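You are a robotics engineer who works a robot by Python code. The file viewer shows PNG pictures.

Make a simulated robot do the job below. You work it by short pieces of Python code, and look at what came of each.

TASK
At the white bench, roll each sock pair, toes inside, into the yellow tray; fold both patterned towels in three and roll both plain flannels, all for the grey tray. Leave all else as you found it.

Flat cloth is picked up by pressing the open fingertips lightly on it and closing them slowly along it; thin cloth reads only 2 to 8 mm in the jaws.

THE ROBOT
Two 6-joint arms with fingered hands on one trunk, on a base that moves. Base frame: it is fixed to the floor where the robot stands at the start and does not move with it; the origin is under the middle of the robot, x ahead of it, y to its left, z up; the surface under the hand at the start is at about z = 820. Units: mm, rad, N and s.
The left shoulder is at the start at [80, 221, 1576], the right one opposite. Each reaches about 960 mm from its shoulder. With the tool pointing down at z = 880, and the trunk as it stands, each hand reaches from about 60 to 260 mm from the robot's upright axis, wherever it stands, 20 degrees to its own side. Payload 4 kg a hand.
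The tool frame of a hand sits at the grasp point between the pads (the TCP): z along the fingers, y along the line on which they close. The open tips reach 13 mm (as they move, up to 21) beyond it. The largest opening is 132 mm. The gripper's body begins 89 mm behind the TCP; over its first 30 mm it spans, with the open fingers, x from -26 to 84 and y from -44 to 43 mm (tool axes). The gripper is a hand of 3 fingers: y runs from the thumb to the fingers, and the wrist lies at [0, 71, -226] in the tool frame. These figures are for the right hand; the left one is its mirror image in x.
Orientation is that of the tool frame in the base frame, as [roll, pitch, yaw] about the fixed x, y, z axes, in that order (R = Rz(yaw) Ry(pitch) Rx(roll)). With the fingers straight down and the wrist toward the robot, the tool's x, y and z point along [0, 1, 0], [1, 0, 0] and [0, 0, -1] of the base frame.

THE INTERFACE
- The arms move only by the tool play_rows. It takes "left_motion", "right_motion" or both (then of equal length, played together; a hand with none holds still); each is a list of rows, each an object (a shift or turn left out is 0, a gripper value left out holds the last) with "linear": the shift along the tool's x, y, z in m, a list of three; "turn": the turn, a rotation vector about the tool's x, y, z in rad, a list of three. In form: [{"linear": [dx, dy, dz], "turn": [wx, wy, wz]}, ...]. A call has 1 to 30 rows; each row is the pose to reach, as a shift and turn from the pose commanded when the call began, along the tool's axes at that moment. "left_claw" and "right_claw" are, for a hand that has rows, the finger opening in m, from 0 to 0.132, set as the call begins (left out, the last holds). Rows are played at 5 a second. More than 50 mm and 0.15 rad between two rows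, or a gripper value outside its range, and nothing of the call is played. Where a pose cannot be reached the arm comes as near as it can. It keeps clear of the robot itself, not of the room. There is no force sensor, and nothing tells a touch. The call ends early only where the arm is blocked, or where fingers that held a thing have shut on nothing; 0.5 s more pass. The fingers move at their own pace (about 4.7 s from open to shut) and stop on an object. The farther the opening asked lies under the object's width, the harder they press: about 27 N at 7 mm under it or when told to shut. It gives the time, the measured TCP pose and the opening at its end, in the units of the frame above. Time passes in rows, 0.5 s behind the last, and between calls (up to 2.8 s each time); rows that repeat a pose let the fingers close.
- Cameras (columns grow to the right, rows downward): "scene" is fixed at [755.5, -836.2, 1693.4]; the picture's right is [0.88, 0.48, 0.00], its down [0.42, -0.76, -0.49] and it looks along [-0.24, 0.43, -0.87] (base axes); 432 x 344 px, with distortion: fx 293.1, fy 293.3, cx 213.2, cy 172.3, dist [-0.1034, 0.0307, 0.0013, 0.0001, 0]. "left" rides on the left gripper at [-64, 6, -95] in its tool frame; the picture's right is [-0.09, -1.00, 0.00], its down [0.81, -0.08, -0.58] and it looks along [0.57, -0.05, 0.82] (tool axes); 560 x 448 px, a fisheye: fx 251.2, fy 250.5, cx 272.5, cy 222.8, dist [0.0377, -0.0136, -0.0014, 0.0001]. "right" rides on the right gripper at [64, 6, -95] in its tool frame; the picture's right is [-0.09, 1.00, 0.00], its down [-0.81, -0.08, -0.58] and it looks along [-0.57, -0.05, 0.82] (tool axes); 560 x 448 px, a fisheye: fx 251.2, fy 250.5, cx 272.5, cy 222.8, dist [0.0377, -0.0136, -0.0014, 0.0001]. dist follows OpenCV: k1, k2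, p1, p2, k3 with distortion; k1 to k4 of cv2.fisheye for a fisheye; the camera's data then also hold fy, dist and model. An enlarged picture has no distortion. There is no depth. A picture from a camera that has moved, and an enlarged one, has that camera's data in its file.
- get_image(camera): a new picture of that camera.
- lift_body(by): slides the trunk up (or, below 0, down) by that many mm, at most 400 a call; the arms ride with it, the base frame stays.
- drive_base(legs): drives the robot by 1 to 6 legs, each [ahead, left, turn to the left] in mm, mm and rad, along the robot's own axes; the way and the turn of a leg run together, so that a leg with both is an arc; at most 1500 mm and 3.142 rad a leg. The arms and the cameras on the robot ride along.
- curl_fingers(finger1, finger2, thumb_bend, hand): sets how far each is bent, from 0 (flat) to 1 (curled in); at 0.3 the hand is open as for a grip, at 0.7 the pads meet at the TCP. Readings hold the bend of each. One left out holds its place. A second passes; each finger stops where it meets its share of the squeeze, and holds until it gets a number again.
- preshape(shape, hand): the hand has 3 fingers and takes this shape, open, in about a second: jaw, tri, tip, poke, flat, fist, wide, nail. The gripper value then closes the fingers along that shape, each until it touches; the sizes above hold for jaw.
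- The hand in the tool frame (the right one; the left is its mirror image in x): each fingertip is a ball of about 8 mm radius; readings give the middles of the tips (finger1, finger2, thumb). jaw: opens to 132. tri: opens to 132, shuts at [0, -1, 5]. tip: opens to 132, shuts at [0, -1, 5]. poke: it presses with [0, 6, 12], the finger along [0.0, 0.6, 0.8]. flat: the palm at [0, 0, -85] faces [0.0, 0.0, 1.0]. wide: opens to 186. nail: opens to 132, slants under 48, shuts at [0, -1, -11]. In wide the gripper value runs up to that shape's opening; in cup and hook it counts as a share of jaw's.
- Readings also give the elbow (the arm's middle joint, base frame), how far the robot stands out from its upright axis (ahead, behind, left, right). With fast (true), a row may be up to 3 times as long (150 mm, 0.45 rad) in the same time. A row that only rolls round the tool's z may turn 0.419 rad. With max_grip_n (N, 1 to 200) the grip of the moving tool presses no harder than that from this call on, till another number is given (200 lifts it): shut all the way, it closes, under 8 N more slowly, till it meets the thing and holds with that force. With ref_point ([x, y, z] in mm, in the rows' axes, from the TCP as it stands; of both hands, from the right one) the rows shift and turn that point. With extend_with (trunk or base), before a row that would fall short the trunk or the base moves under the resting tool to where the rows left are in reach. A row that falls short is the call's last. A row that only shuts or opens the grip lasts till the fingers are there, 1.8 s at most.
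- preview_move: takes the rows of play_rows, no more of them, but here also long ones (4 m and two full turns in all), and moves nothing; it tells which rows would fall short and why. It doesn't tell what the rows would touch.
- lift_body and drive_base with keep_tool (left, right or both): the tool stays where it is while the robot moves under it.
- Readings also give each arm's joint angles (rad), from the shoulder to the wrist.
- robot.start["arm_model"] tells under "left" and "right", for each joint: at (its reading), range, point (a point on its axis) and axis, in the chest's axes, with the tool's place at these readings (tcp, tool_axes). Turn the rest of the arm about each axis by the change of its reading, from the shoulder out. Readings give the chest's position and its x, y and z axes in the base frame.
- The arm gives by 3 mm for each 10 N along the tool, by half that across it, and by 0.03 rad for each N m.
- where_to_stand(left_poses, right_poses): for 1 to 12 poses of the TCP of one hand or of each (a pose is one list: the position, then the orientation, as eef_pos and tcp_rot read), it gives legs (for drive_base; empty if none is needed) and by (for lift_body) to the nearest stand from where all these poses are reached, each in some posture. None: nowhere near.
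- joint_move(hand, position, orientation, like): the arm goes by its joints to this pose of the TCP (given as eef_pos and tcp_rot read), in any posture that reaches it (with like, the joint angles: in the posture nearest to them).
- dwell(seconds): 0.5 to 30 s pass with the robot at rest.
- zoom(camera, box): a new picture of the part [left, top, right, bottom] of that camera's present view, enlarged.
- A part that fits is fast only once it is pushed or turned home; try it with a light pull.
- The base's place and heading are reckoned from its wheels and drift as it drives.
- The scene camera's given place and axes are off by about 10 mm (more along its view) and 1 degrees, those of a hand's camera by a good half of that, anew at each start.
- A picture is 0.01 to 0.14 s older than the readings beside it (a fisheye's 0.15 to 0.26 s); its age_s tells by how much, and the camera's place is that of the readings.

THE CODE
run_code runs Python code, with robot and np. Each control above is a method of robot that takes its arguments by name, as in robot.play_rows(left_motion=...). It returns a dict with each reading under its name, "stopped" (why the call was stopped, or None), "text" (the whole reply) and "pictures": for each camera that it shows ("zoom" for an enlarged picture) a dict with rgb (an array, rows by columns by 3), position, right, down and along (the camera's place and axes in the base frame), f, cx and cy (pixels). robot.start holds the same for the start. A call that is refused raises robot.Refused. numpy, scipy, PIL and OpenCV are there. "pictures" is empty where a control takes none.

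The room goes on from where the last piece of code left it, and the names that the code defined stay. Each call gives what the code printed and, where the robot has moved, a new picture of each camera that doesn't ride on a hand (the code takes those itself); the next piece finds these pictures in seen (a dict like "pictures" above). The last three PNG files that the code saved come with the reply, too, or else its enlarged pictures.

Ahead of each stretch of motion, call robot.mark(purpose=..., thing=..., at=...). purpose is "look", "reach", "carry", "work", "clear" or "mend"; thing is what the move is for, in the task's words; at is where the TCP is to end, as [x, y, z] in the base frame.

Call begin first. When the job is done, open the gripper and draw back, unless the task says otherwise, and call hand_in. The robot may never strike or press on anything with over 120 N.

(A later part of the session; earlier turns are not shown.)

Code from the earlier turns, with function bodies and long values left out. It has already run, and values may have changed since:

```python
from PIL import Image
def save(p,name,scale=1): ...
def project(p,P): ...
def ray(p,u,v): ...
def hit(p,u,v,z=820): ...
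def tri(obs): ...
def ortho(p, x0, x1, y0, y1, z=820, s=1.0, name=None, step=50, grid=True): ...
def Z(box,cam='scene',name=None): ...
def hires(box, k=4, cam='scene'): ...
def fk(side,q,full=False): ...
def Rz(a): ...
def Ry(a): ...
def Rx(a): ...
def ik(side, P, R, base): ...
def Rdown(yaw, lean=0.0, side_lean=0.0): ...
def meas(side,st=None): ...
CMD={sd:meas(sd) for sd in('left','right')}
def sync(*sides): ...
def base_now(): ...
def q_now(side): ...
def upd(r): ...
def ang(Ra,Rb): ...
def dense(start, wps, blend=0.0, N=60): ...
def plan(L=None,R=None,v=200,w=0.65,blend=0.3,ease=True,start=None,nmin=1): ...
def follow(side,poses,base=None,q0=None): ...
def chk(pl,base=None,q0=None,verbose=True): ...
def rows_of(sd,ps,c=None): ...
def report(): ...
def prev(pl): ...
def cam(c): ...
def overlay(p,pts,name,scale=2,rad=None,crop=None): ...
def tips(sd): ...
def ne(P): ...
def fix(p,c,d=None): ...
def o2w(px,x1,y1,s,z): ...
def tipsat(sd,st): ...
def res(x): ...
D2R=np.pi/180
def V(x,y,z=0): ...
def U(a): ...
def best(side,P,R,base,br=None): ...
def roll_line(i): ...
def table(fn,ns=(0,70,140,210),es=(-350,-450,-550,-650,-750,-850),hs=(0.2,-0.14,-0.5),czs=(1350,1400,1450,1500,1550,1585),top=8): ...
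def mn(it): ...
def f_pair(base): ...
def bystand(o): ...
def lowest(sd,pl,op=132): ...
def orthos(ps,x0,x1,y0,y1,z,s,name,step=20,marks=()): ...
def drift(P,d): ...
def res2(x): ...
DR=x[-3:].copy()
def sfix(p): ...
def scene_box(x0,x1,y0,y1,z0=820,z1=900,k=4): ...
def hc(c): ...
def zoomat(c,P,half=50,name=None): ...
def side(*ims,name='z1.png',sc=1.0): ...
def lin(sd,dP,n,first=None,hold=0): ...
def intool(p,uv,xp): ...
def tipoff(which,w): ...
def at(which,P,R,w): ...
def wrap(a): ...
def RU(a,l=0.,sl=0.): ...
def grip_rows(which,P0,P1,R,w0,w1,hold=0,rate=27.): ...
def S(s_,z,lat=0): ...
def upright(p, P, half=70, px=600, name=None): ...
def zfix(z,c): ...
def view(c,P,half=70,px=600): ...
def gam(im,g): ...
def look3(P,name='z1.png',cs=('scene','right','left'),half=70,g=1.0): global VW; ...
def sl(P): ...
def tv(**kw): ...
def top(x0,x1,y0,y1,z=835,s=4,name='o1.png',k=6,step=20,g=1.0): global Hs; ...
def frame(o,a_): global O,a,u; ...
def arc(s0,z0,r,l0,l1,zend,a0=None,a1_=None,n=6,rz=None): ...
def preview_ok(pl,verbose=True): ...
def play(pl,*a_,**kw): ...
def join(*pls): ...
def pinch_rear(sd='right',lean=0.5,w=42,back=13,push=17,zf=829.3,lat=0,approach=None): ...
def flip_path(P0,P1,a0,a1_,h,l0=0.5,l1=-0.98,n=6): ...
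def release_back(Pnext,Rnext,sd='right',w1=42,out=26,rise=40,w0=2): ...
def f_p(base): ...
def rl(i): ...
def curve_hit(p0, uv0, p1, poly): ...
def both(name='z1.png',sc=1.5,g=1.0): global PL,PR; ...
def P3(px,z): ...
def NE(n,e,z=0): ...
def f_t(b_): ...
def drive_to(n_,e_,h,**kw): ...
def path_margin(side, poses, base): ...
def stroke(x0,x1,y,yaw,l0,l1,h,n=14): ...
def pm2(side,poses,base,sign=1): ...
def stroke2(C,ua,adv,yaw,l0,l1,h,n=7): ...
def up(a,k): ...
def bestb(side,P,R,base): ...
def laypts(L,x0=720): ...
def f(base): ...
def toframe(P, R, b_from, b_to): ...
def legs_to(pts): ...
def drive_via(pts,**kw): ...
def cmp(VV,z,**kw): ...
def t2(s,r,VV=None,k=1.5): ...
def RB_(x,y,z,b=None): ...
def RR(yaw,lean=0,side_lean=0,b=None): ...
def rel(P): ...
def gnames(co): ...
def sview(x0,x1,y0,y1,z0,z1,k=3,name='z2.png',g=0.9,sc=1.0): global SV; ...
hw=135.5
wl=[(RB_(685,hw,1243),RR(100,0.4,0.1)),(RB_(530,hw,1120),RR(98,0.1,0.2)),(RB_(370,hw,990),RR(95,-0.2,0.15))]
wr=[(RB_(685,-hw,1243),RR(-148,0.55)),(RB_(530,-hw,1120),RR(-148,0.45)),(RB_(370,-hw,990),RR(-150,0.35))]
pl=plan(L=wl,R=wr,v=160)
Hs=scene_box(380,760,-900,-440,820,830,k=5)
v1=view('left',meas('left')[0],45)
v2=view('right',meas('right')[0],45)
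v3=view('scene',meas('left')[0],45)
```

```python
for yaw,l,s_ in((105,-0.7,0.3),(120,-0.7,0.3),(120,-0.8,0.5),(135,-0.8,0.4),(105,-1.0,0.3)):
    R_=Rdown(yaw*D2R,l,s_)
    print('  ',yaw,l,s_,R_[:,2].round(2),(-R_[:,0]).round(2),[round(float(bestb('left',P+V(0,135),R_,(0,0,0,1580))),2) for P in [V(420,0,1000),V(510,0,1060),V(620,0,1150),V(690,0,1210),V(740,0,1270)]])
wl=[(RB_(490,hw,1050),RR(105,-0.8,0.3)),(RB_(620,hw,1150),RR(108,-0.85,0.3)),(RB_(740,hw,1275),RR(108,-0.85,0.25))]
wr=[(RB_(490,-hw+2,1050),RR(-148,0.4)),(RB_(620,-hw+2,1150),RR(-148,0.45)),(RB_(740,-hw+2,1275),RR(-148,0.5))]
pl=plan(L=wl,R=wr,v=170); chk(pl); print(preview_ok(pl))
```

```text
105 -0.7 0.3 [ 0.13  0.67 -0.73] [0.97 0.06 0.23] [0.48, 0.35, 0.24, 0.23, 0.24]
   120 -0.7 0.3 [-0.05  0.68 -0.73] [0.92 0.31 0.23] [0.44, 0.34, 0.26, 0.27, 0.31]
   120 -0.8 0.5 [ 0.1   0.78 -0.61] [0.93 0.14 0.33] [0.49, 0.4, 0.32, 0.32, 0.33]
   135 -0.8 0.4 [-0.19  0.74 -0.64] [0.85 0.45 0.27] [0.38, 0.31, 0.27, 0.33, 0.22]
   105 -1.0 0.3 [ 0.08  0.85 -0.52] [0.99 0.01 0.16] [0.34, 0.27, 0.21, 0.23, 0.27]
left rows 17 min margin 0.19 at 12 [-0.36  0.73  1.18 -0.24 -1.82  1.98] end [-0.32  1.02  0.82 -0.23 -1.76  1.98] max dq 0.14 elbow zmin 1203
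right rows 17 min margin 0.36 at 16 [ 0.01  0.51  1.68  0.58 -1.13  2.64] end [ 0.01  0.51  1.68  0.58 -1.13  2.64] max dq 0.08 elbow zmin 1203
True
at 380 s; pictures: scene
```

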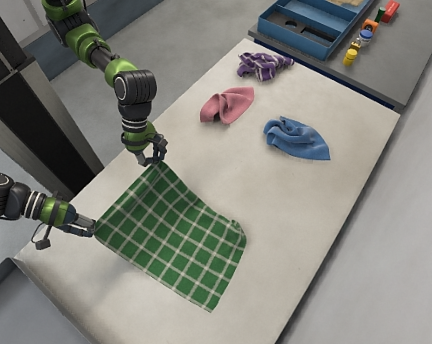

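```python
robot.mark(purpose='mend',thing='green checked towel: lift again to free the tucked side strip',at=[float(v) for v in RB_(740,0,1275)])
hw=129
wl=[(RB_(480,hw,1050),RR(100,-0.65,0.25)),(RB_(615,hw,1155),RR(102,-0.7,0.25)),(RB_(740,hw,1275),RR(102,-0.7,0.25))]
wr=[(RB_(480,-hw,1050),RR(-148,0.4)),(RB_(615,-hw,1155),RR(-148,0.45)),(RB_(740,-hw,1275),RR(-148,0.5))]
pl=plan(L=wl,R=wr,v=170); play(pl)
both(g=0.8); sview(600,900,-850,-400,820,1275,k=3,sc=1.0)
```

```text
left [ 764.7 -562.8 1276.6] err [-0.9 -3.4  1.6] 0.010 w 0.0 q [-0.3   0.9   1.12 -0.08 -1.83  1.88] |  right [ 736.1 -814.4 1275.7] err [-1.   1.4  0.7] 0.007 w 0.0 q [-0.01  0.5   1.71  0.57 -1.14  2.66] | t 384.2
(847, 935, 3)
at 387 s; pictures: scene, z1.png, z2.png
```

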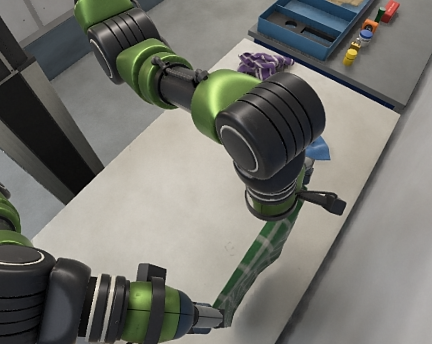

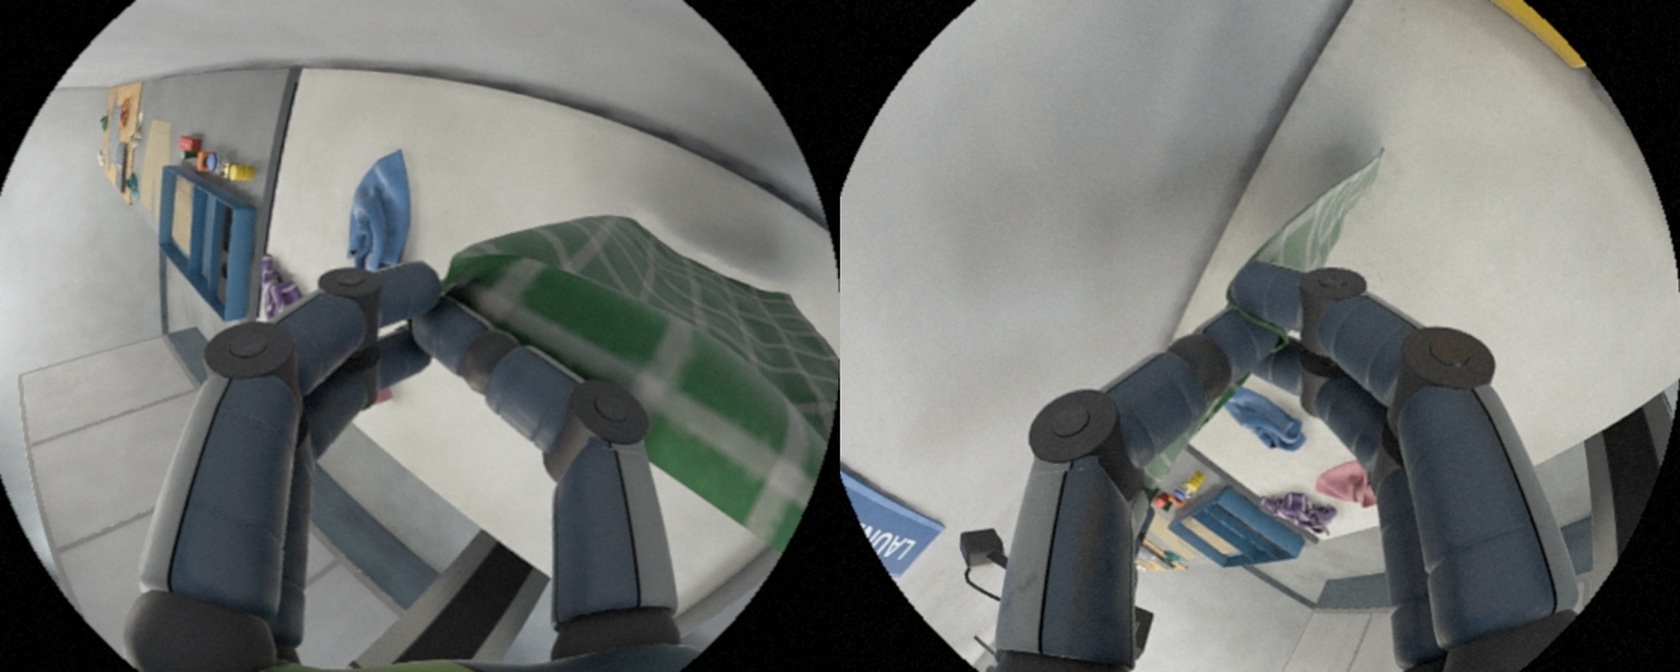

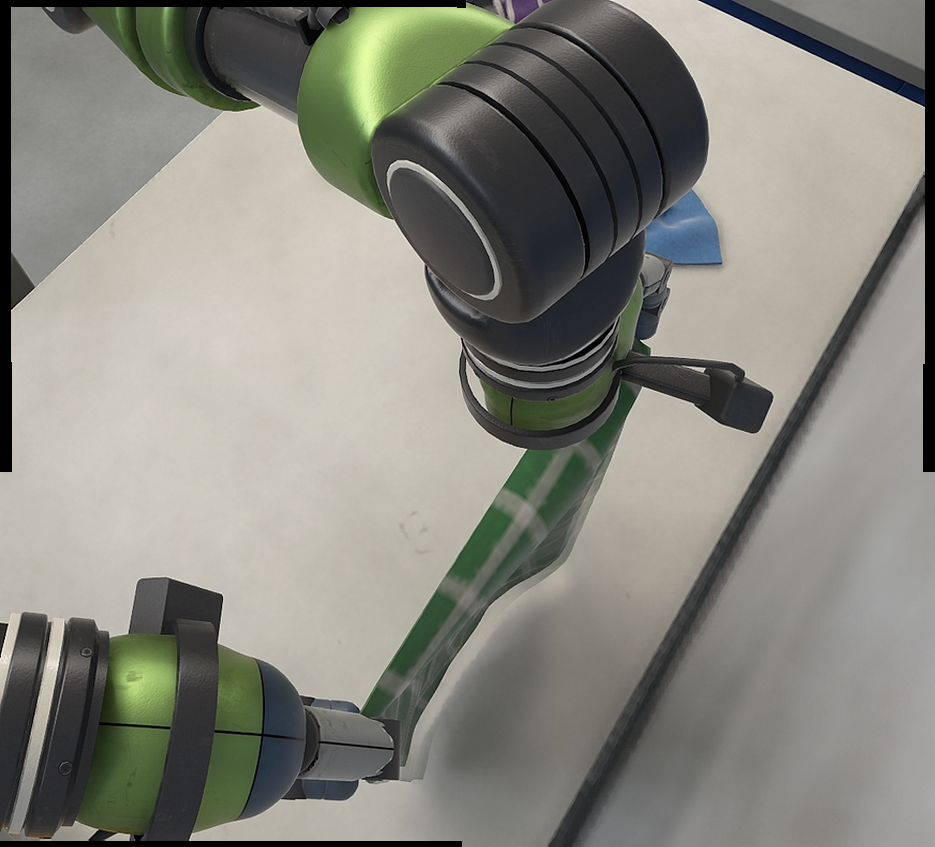

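```python
zl=zfix(Z([270,110,530,318],'left'),'left'); zr=zfix(Z([170,80,400,350],'right'),'right')
side(up(gam(zl['rgb'],0.7),1.6),up(gam(zr['rgb'],0.7),1.6),name='z1.png')
orthos([zl,zr,SV],680,900,-860,-480,z=850,s=1.7,name='o1.png',step=50,marks=[meas('left')[0],meas('right')[0]])
```

```text
at 389 s; pictures: z1.png, o1.png
```

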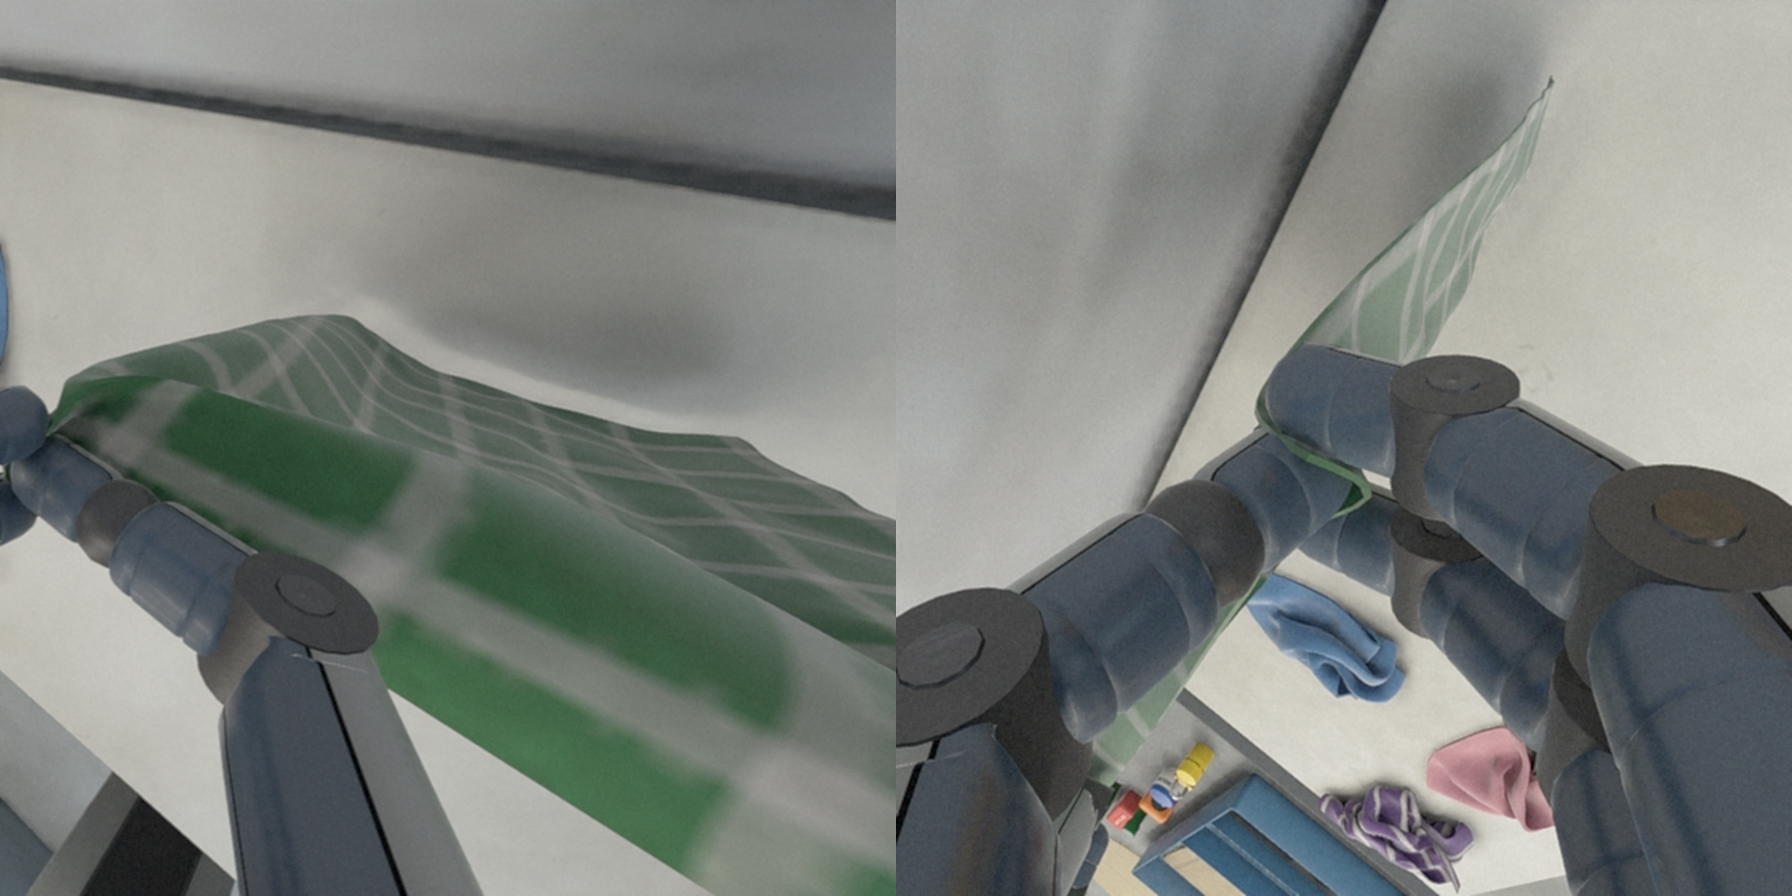

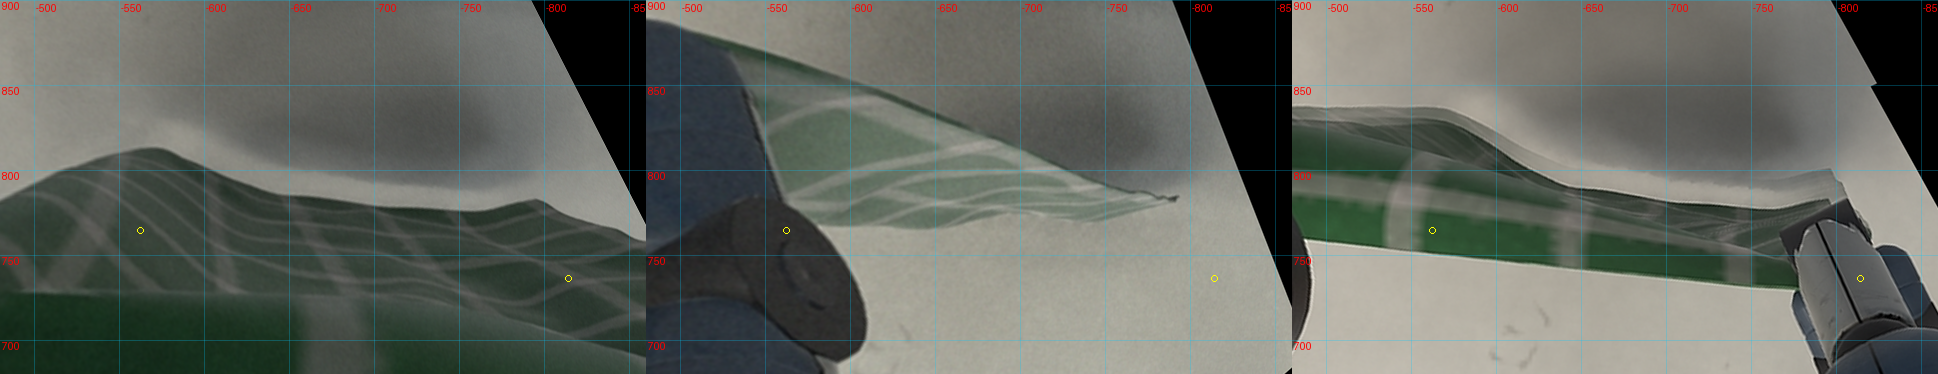

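```python
robot.mark(purpose='mend',thing='green checked towel: lay it flat again, dragging to the right',at=[float(v) for v in RB_(380,-70,990)])
hw=128
cs=[(750,150,1262),(700,95,1222),(545,0,1112),(380,-75,990)]
wl=[(RB_(x,y+hw,z),RR(yw,l,s_)) for (x,y,z),(yw,l,s_) in zip(cs,[(108,-0.65,0.35),(108,-0.6,0.4),(100,-0.55,0.35),(95,-0.5,0.2)])]
wr=[(RB_(x,y-hw,z),RR(yw,l)) for (x,y,z),(yw,l) in zip(cs,[(-132,0.5),(-135,0.5),(-143,0.45),(-150,0.35)])]
pl=plan(L=wl,R=wr,v=170); chk(pl); play(pl)
both(g=0.8); sview(330,780,-900,-400,820,990,k=3,sc=1.3)
```

```text
left rows 22 min margin 0.19 at 1 [-0.25  0.89  1.13 -0.08 -1.82  1.86] end [-0.7  -0.13  1.85  0.04 -1.47  2.24] max dq 0.10 elbow zmin 1203
right rows 22 min margin 0.36 at 0 [-0.01  0.5   1.69  0.58 -1.13  2.65] end [ 0.3  -0.54  2.04  0.94 -0.9   1.94] max dq 0.09 elbow zmin 1203
  left [ 399.5 -596.2  991.4] err [ 0.1 -1.2  1.4] 0.006 w 0.0 q [-0.7  -0.12  1.85  0.04 -1.47  2.24] |  right [ 371.1 -848.3  990.8] err [0.  1.1 0.8] 0.008 w 0.0 q [ 0.29 -0.53  2.04  0.95 -0.9   1.94] | t 393.7
(715, 800, 3)
at 394 s; pictures: scene, z1.png, z2.png
```

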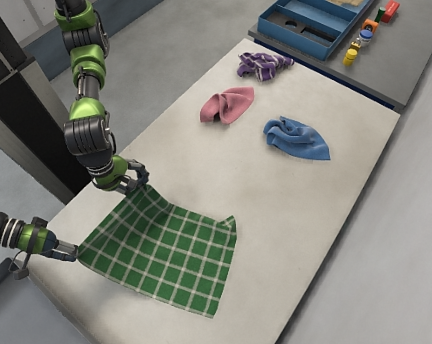

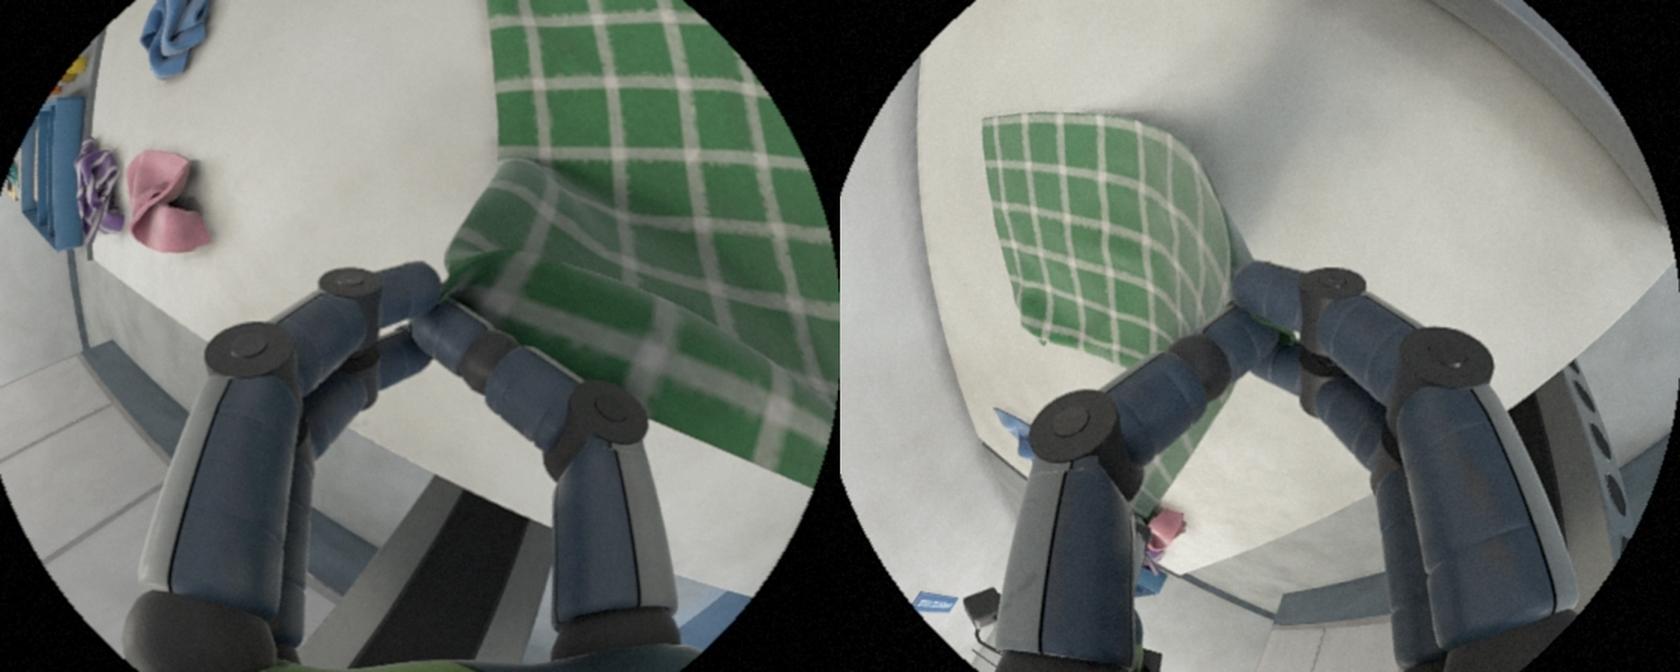

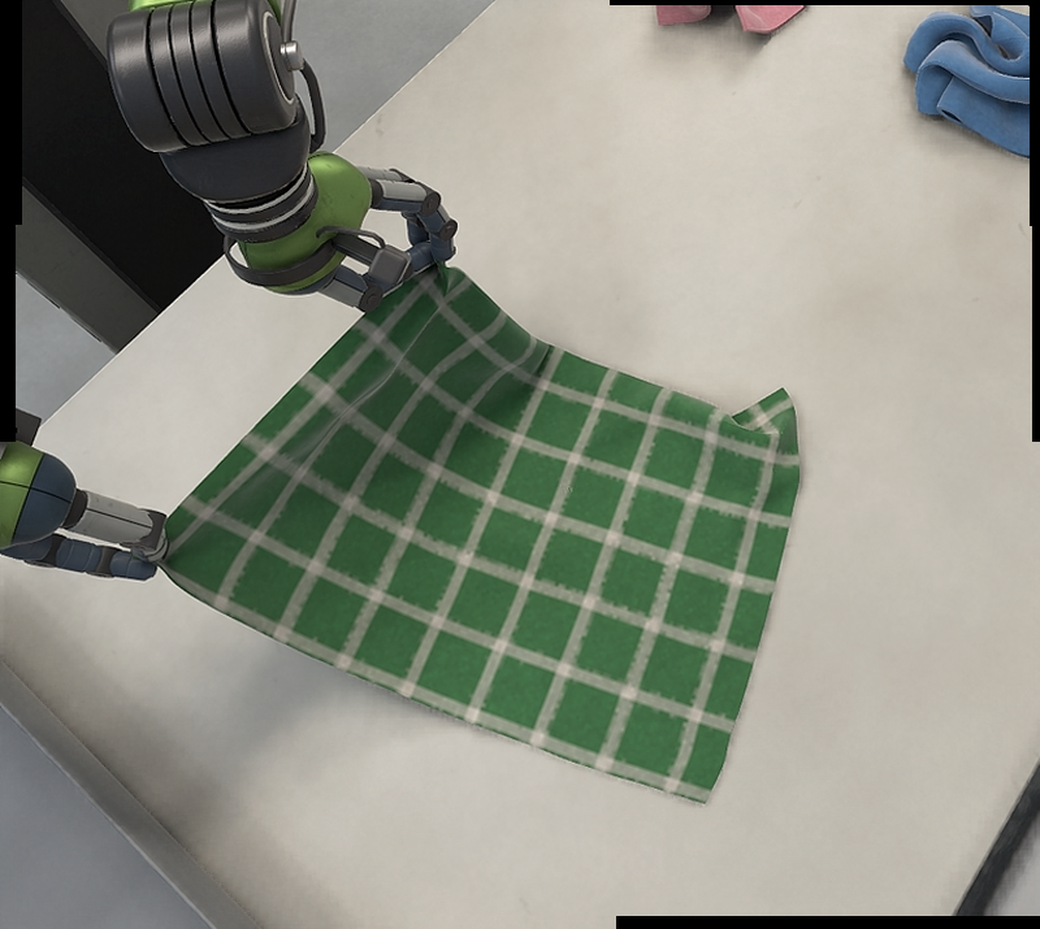

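```python
Hs=scene_box(440,760,-700,-480,820,840,k=6); Image.fromarray(up(gam(Hs['rgb'],0.9),2)).save('z1.png')
zl=zfix(Z([260,0,440,144],'left'),'left'); Image.fromarray(up(gam(zl['rgb'],0.8),2)).save('z2.png')
Hs=scene_box(380,780,-900,-440,820,830,k=5)
orthos([Hs,hc('right')],380,780,-900,-440,z=823,s=2.1,name='o1.png',step=20,marks=[meas('left')[0],meas('right')[0]])
```

```text
at 394 s; pictures: z1.png, z2.png, o1.png
```

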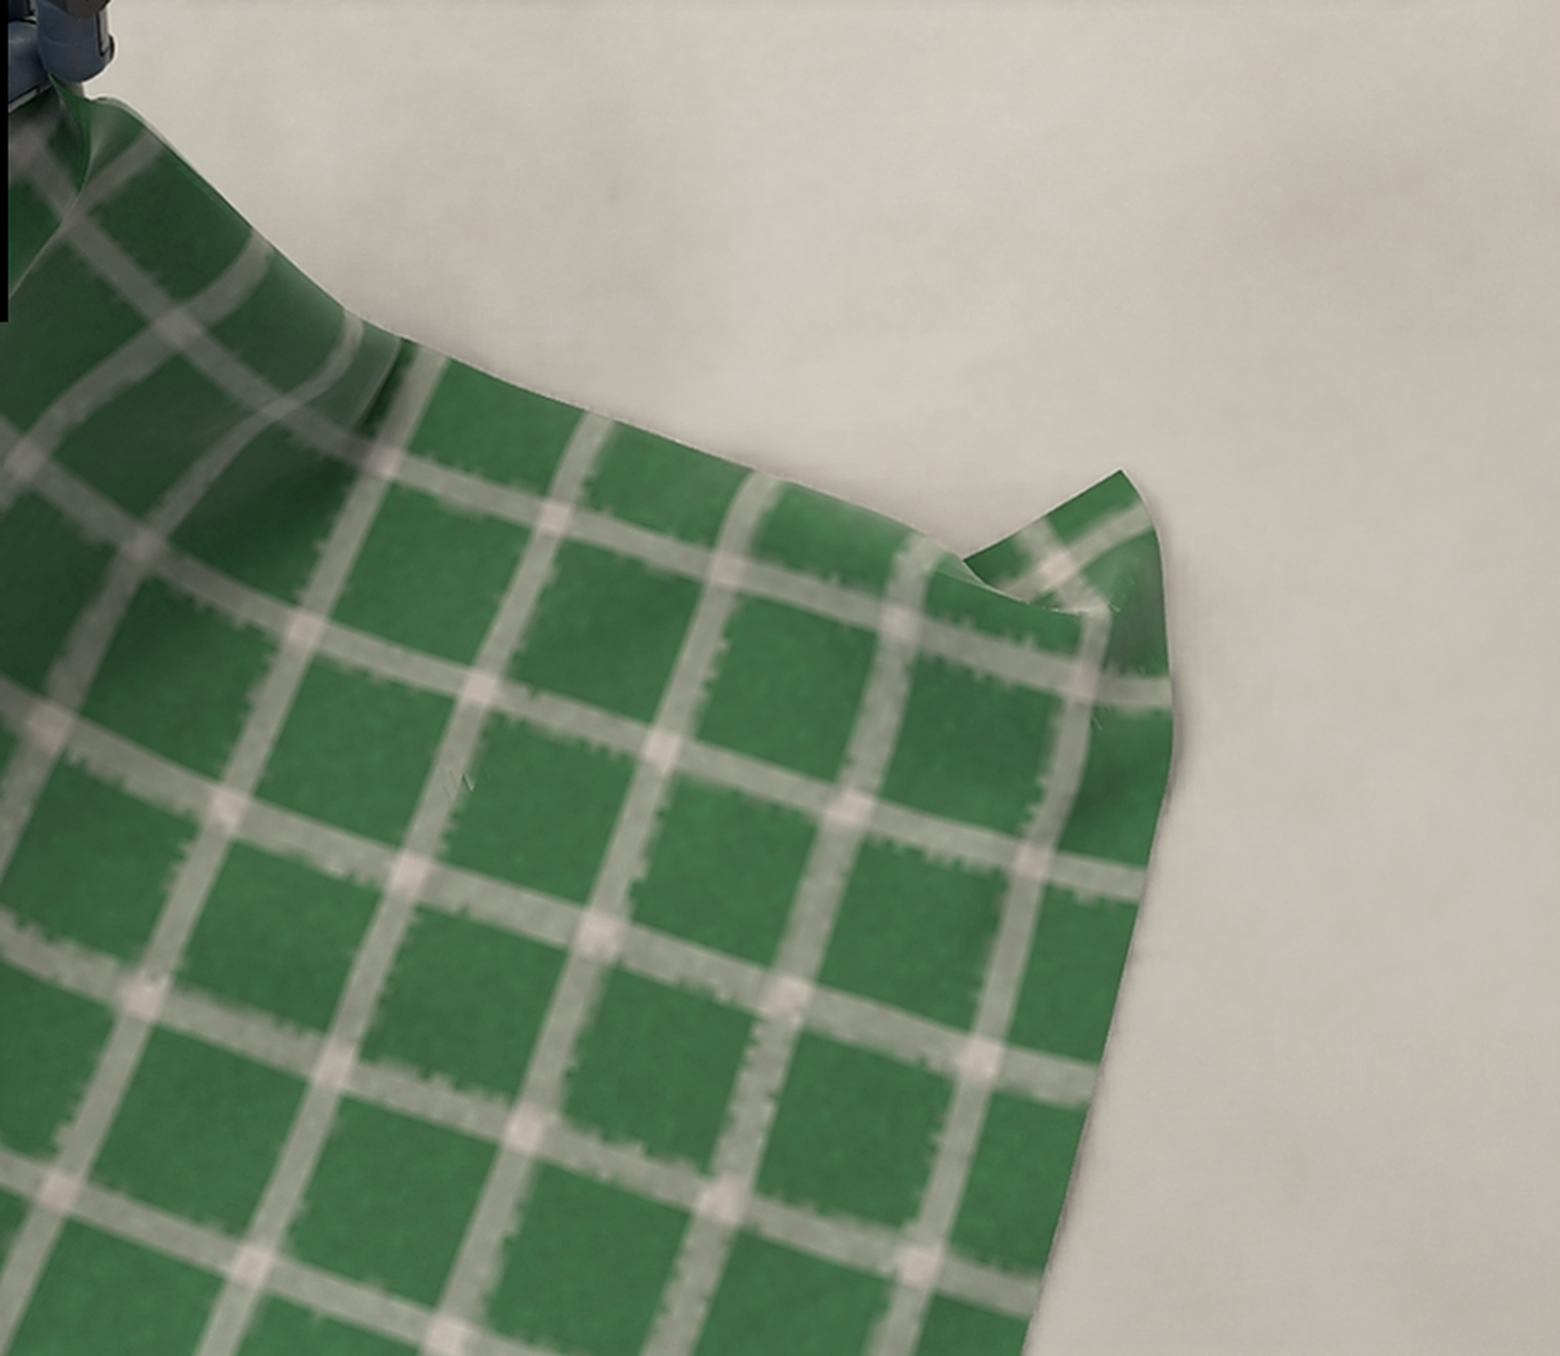

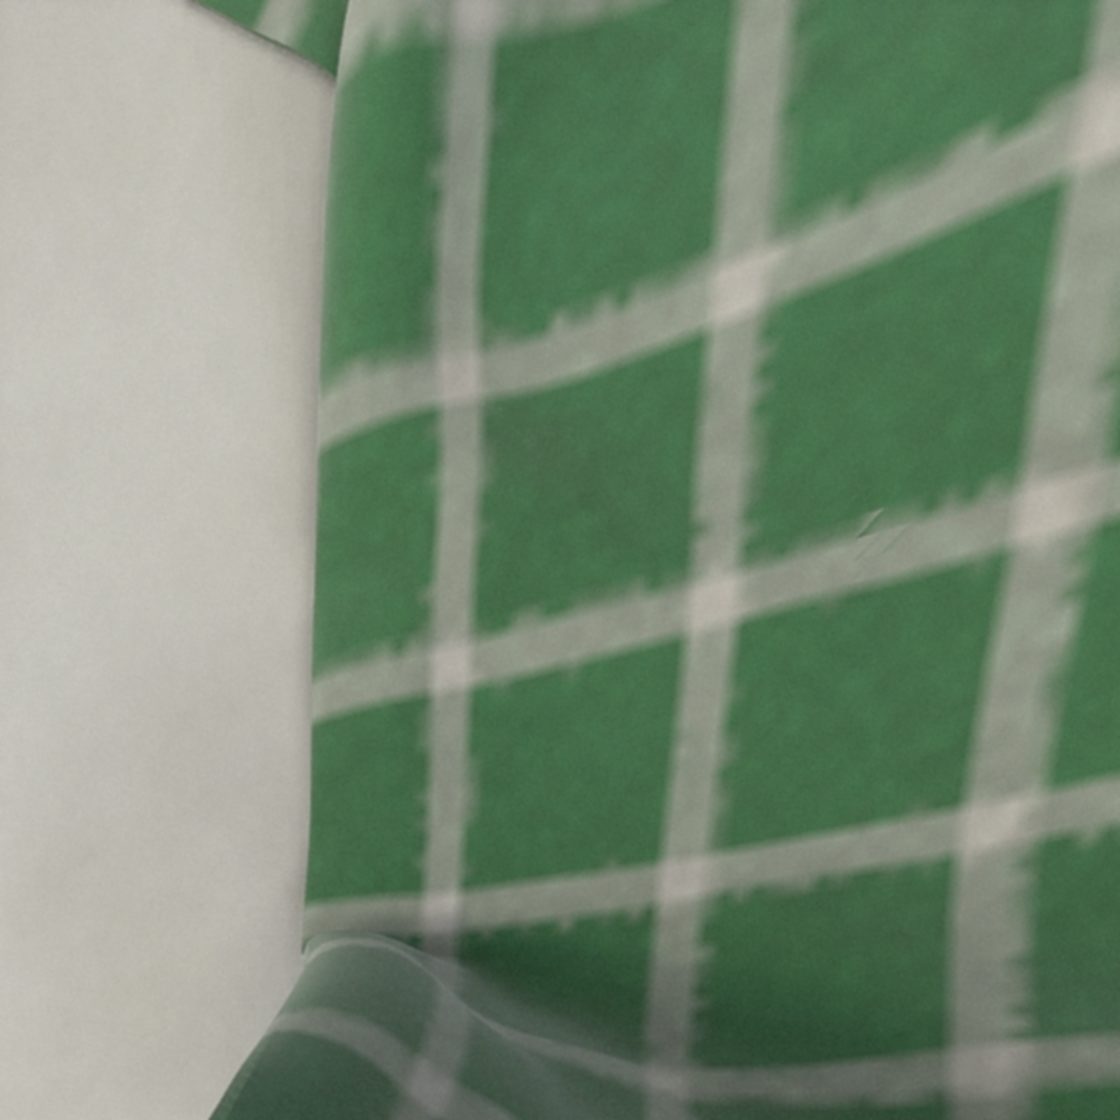

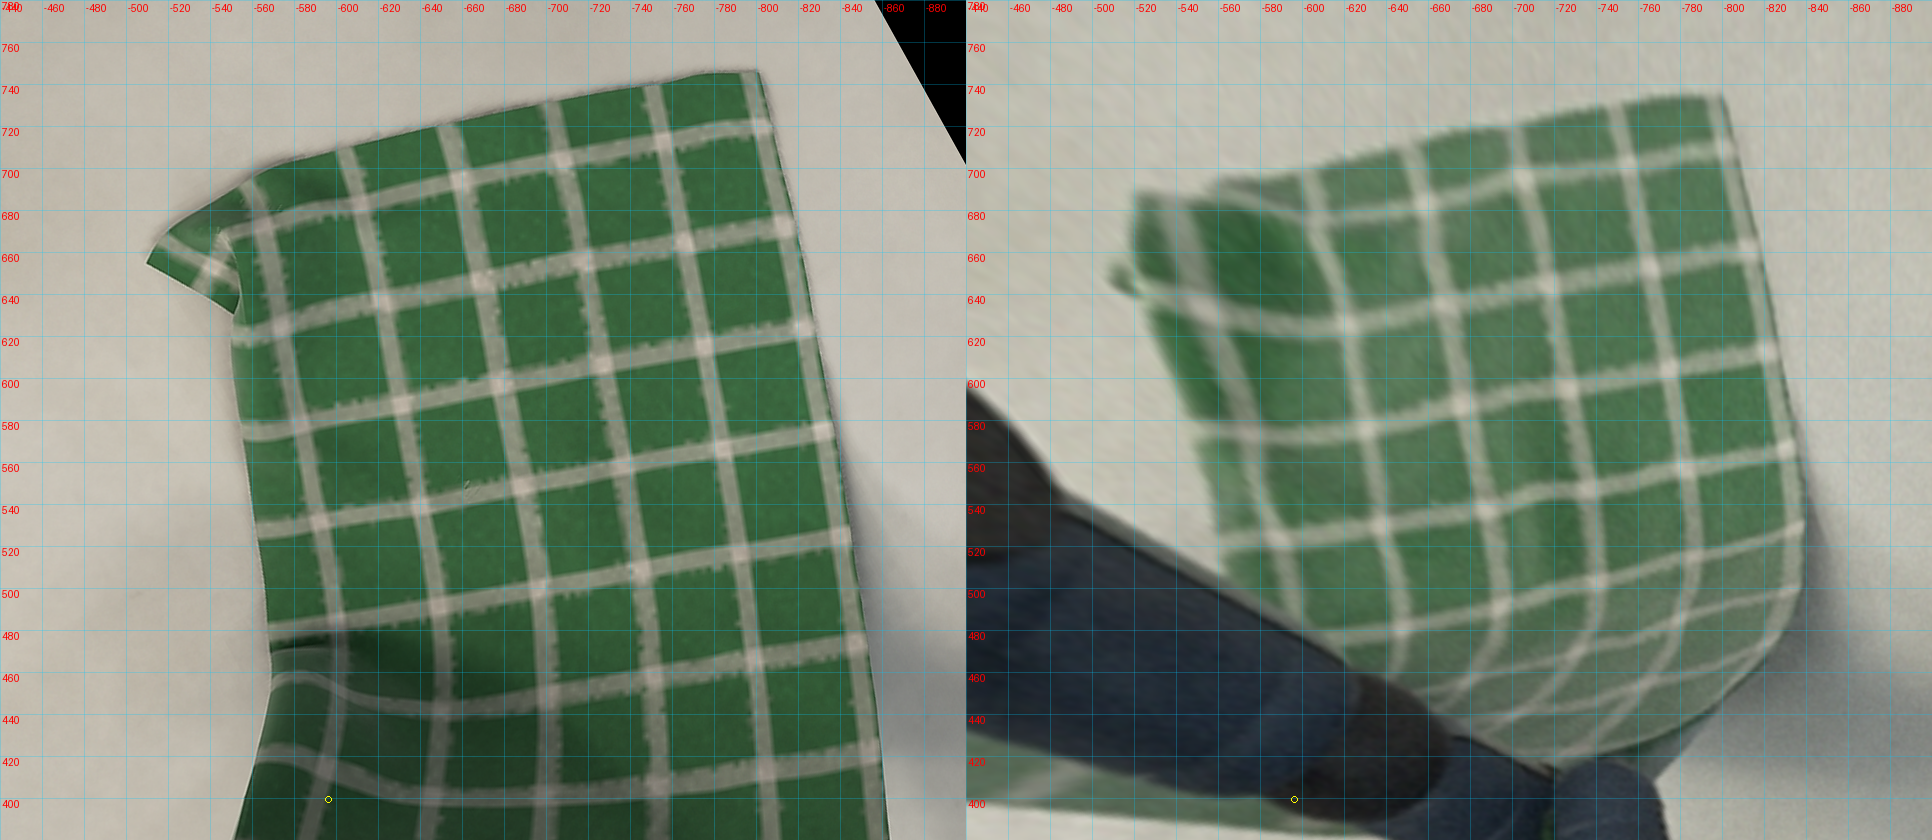

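```python
DR[:2]+=np.array([-10.5,0.5])
ut=U(8*D2R); vt=U(98*D2R)
Pr=V(300,-866,845); Pl=Pr+vt*252; print(rel(Pr),rel(Pl),ne(Pl))
for yl,ll in((100,-0.2),(110,0.0),(130,0.0)):
    wl=[((CMD['left'][0]+Pl)/2+V(-12,0,5),Rdown(yl*D2R,(ll-0.5)/2,0.1)),(Pl,Rdown(yl*D2R,ll))]
    wr=[((CMD['right'][0]+Pr)/2+V(-10,0,5),Rdown(-150*D2R,0.45)),(Pr,Rdown(-148*D2R,0.55))]
    pl=plan(L=wl,R=wr,v=150); chk(pl); print(preview_ok(pl))
```

```text
[ 311.1966796  -227.32706968  845.        ] [248.69796318  16.79976303 845.        ] [ 348. -574.]
left rows 10 min margin 0.43 at 6 [-0.81 -0.28  1.7   0.19 -1.02  2.57] end [-0.83 -0.31  1.6   0.28 -0.86  2.55] max dq 0.10 elbow zmin 1203
right rows 10 min margin 0.54 at 0 [ 0.31 -0.53  2.03  0.96 -0.91  1.92] end [ 0.9  -0.41  1.4   1.3  -1.39  1.01] max dq 0.14 elbow zmin 1221
right hand would fall short: row 2, 3, 4, 5, 6, 7, 8, 9, 10 (row 2: the arm would meet the robot's body; short by 12.0 mm and 0.017 rad; another posture of the arm reaches the last pose; with extend_with the robot looks for a place from which the rows are in reach)
left fingertips at the last pose, as now bent (base frame): [[276.0, -610.0, 841.0], [253.0, -614.0, 840.0], [266.0, -621.0, 840.0]]
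right fingertips at the last pose, as now bent (base frame): [[307.0, -876.0, 839.0], [295.0, -855.0, 838.0], [303.0, -864.0, 844.0]]
False
left rows 10 min margin 0.30 at 5 [-0.76 -0.32  1.79  0.14 -0.98  2.7 ] end [-0.79 -0.41  1.64  0.37 -0.59  2.58] max dq 0.14 elbow zmin 1203
right rows 10 min margin 0.54 at 0 [ 0.31 -0.53  2.03  0.96 -0.91  1.92] end [ 0.9  -0.41  1.4   1.3  -1.39  1.01] max dq 0.14 elbow zmin 1221
right hand would fall short: row 2, 3, 4, 5, 6, 7, 8, 9, 10 (row 2: the arm would meet the robot's body; short by 12.0 mm and 0.017 rad; another posture of the arm reaches the last pose; with extend_with the robot looks for a place from which the rows are in reach)
left fingertips at the last pose, as now bent (base frame): [[276.0, -609.0, 841.0], [253.0, -618.0, 840.0], [267.0, -622.0, 842.0]]
right fingertips at the last pose, as now bent (base frame): [[307.0, -876.0, 839.0], [295.0, -855.0, 838.0], [303.0, -864.0, 844.0]]
False
left rows 12 min margin -0.42 at 11 [-0.91 -0.41  1.64 -0.19 -0.55  3.42] end [-0.91 -0.41  1.64 -0.19 -0.55  3.42] max dq 0.16 elbow zmin 1203
right rows 12 min margin 0.54 at 0 [ 0.3  -0.53  2.03  0.95 -0.9   1.93] end [ 0.9  -0.41  1.4   1.3  -1.39  1.01] max dq 0.12 elbow zmin 1221
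left hand would fall short: row 8, 9, 10, 11, 12 (row 8: joint 6 at its end (1 is at the shoulder); short by 27.0 mm and 0.105 rad; another posture of the arm reaches the last pose; with extend_with the robot looks for a place from which the rows are in reach)
right hand would fall short: row 2, 3, 4, 5, 6, 7, 8, 9, 10, 11, 12 (row 2: the arm would meet the robot's body; short by 6.0 mm and 0.017 rad; another posture of the arm reaches the last pose; with extend_with the robot looks for a place from which the rows are in reach)
left fingertips at the last pose, as now bent (base frame): [[273.0, -606.0, 841.0], [255.0, -621.0, 840.0], [269.0, -621.0, 842.0]]
right fingertips at the last pose, as now bent (base frame): [[307.0, -876.0, 839.0], [295.0, -855.0, 838.0], [303.0, -864.0, 844.0]]
False
at 394 s; pictures: scene
```

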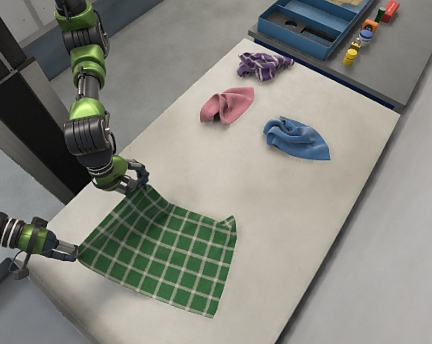

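```python
Pr=V(303,-866,850); Pl=Pr+vt*254+V(0,0,-5)
for yr,lr in((-140,0.0),(-140,-0.15),(-125,0)):
    wl=[((CMD['left'][0]+Pl)/2+V(-12,0,5),Rdown(96*D2R,-0.3,0.1)),(Pl,Rdown(100*D2R,-0.1))]
    wr=[((CMD['right'][0]+Pr)/2+V(-6,0,5),Rdown((yr-156)/2*D2R,lr/2+0.05)),(Pr,Rdown(yr*D2R,lr))]
    pl=plan(L=wl,R=wr,v=150); chk(pl); print(preview_ok(pl))
```

```text
left rows 10 min margin 0.55 at 0 [-0.69 -0.13  1.84  0.05 -1.46  2.25] end [-0.77 -0.35  1.62  0.41 -0.78  2.41] max dq 0.11 elbow zmin 1203
right rows 10 min margin 0.53 at 0 [ 0.29 -0.52  2.03  0.92 -0.91  1.95] end [ 0.3  -0.42  1.66  0.74 -1.03  1.71] max dq 0.09 elbow zmin 1221
True
left rows 10 min margin 0.55 at 0 [-0.69 -0.13  1.84  0.05 -1.46  2.25] end [-0.77 -0.35  1.62  0.41 -0.78  2.41] max dq 0.11 elbow zmin 1203
right rows 10 min margin 0.53 at 0 [ 0.29 -0.52  2.03  0.92 -0.91  1.96] end [ 0.15 -0.38  1.66  0.53 -1.01  1.96] max dq 0.10 elbow zmin 1218
True
left rows 10 min margin 0.55 at 0 [-0.69 -0.13  1.84  0.05 -1.46  2.25] end [-0.77 -0.35  1.62  0.41 -0.78  2.41] max dq 0.11 elbow zmin 1203
right rows 10 min margin 0.53 at 0 [ 0.3  -0.52  2.03  0.93 -0.92  1.95] end [ 0.32 -0.37  1.63  0.74 -1.22  1.5 ] max dq 0.11 elbow zmin 1217
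True
at 394 s; pictures: scene
```

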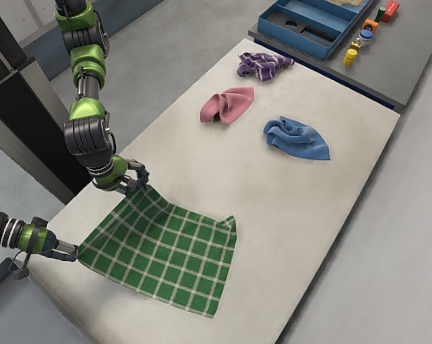

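```python
robot.mark(purpose='mend',thing='green checked towel: lay the near edge down and free the pleated corner',at=[float(v) for v in Pl])
Pr=V(303,-866,852); Pl=Pr+vt*255+V(0,0,8)
wl=[((CMD['left'][0]+Pl)/2+V(-12,0,5),Rdown(96*D2R,-0.3,0.1)),(Pl,Rdown(100*D2R,-0.1))]
wr=[((CMD['right'][0]+Pr)/2+V(-6,0,5),Rdown(-148*D2R,0.05)),(Pr,Rdown(-140*D2R,0))]
play(plan(L=wl,R=wr,v=150))
pl={'left':lin('left',vt*14+V(0,0,6),4)}; pl['left']+=plan(L=[(pl['left'][-1][0]+V(8,8,30),Rdown(100*D2R,0))],start={'left':pl['left'][-1]},v=120)['left']
play(pl,lc=36)
both(g=0.8); sview(240,780,-900,-480,820,860,k=3,sc=1.3)
```

```text
left [ 267.7 -612.8  860.3] err [0.2 0.7 0.3] 0.006 w 0.0 q [-0.78 -0.38  1.69  0.38 -0.81  2.44] |  right [ 302.7 -865.1  851.8] err [-0.3  0.9 -0.2] 0.002 w 0.0 q [ 0.29 -0.43  1.67  0.74 -1.02  1.72] | t 396.0
  left [ 272.9 -590.1  895.2] err [-0.7  1.5 -0.8] 0.003 w 37.2 q [-0.62 -0.48  1.84  0.55 -0.86  2.21] |  right [ 302.4 -865.5  852.4] err [-0.6  0.5  0.4] 0.003 w 0.0 q [ 0.29 -0.43  1.68  0.74 -1.02  1.72] | t 398.9
(614, 737, 3)
at 399 s; pictures: scene, z1.png, z2.png
```

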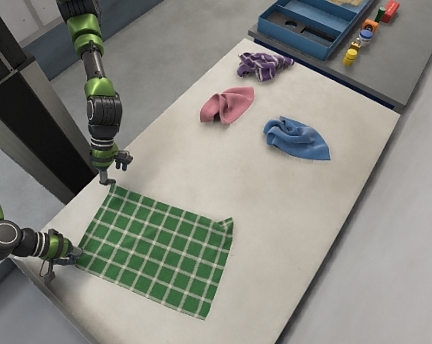

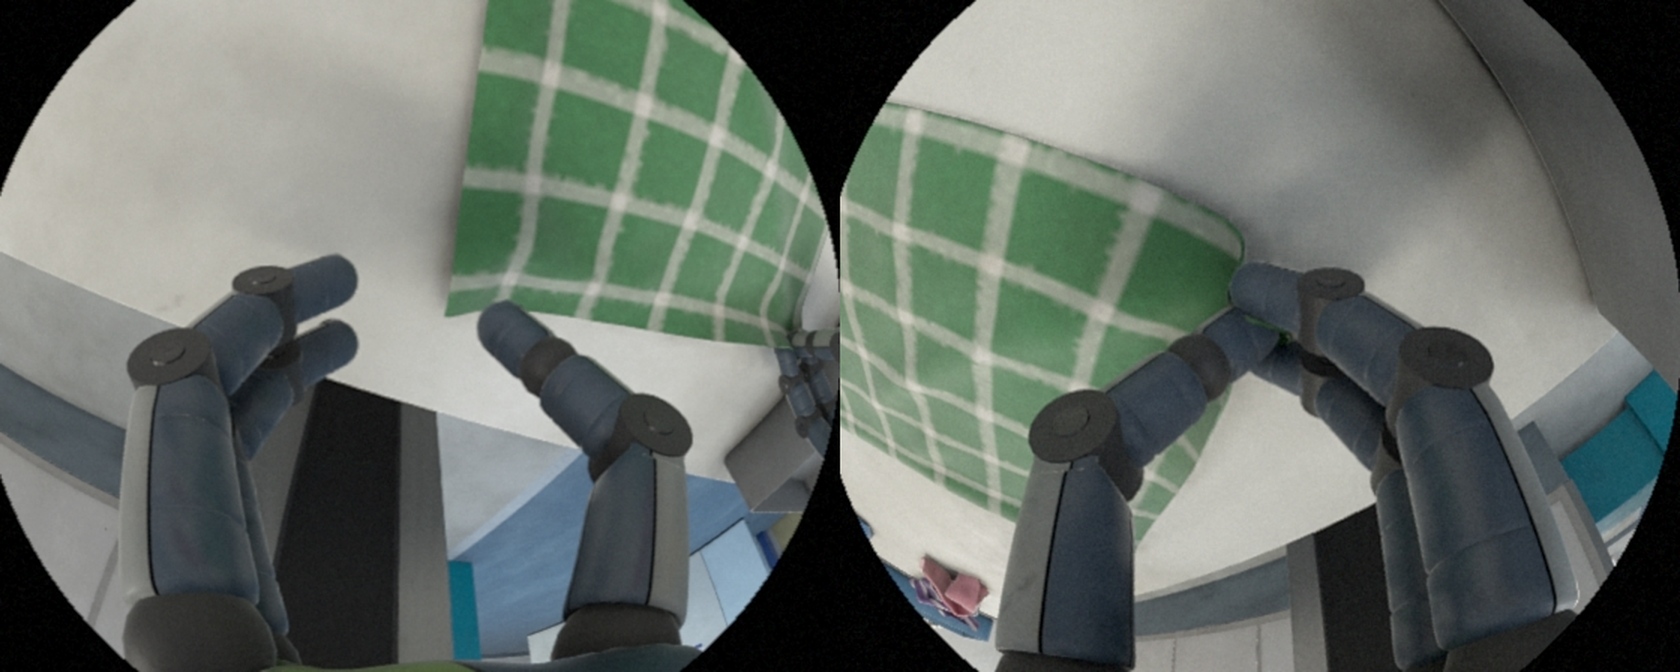

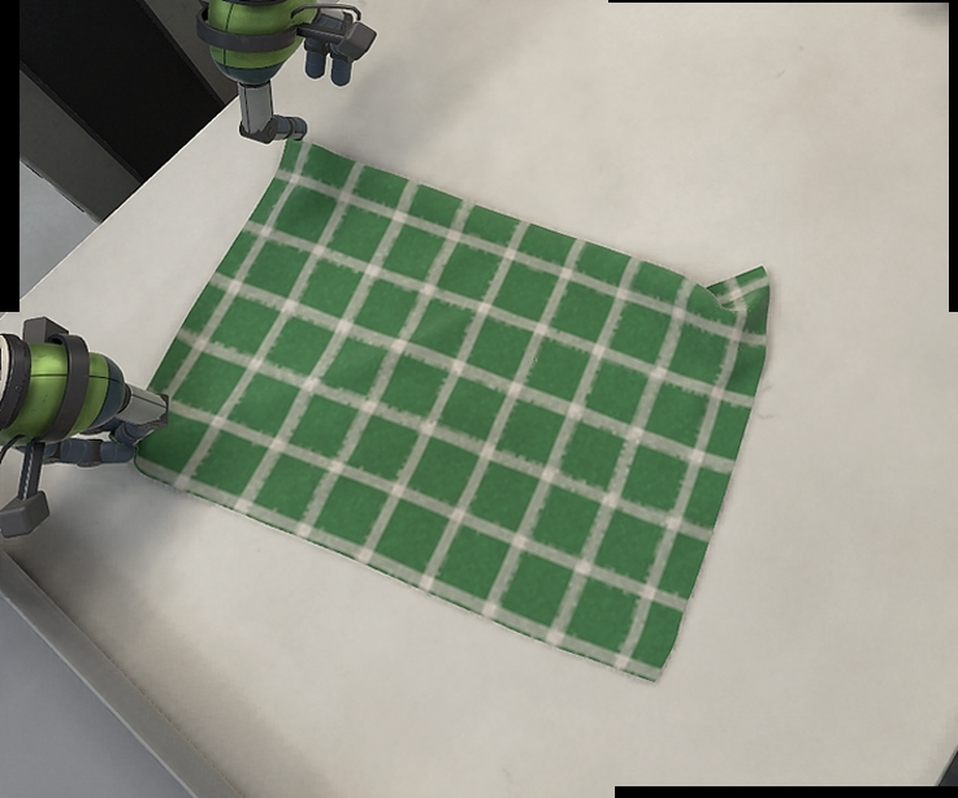

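```python
Hs=scene_box(240,780,-920,-470,820,830,k=5)
orthos([Hs],240,780,-920,-470,z=822,s=2.0,name='o1.png',step=20,marks=[meas('left')[0],meas('right')[0]])
look3(V(640,-530,828),'z1.png',half=55,g=0.85,cs=('scene','right','left'))
for cz in(1440,1470,1500):
    b=(0,0,0,cz); print('chest',cz)
    print('  far right',[(y,round(float(bestb('right',V(712,-105,833),Rdown(y*D2R),b)),2)) for y in(-135,-145,-150,-155)])
    for yaw,l in((-135,0.6),(-150,0.6),(-140,0.9)):
        print('  ',yaw,l,[round(float(bestb('right',P+V(0,-140),Rdown(yaw*D2R,l),b)),2) for P in(V(600,0,1000),V(500,0,1120),V(430,0,1215),V(480,0,1215),V(560,0,1215),V(680,0,975))])
```

```text
chest 1440
  far right [(-135, 0.47), (-145, 0.53), (-150, 0.43), (-155, 0.29)]
   -135 0.6 [0.71, 0.2, -0.11, 0.03, 0.27, 0.99]
   -150 0.6 [0.6, 0.11, -0.21, -0.07, 0.13, 0.71]
   -140 0.9 [0.76, 0.23, -0.12, 0.01, 0.22, 1.08]
chest 1470
  far right [(-135, 0.17), (-145, 0.3), (-150, 0.34), (-155, 0.36)]
   -135 0.6 [0.79, 0.25, -0.08, 0.06, 0.29, 1.03]
   -150 0.6 [0.69, 0.17, -0.17, -0.04, 0.19, 0.81]
   -140 0.9 [0.85, 0.3, -0.06, 0.05, 0.26, 1.16]
chest 1500
  far right [(-135, -1.0), (-145, -1.0), (-150, -1.0), (-155, -1.0)]
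   -135 0.6 [0.86, 0.31, -0.03, 0.1, 0.33, 1.07]
   -150 0.6 [0.77, 0.23, -0.12, 0.0, 0.23, 0.92]
   -140 0.9 [0.94, 0.37, 0.0, 0.11, 0.31, 1.06]
at 399 s; pictures: o1.png, z1.png
```

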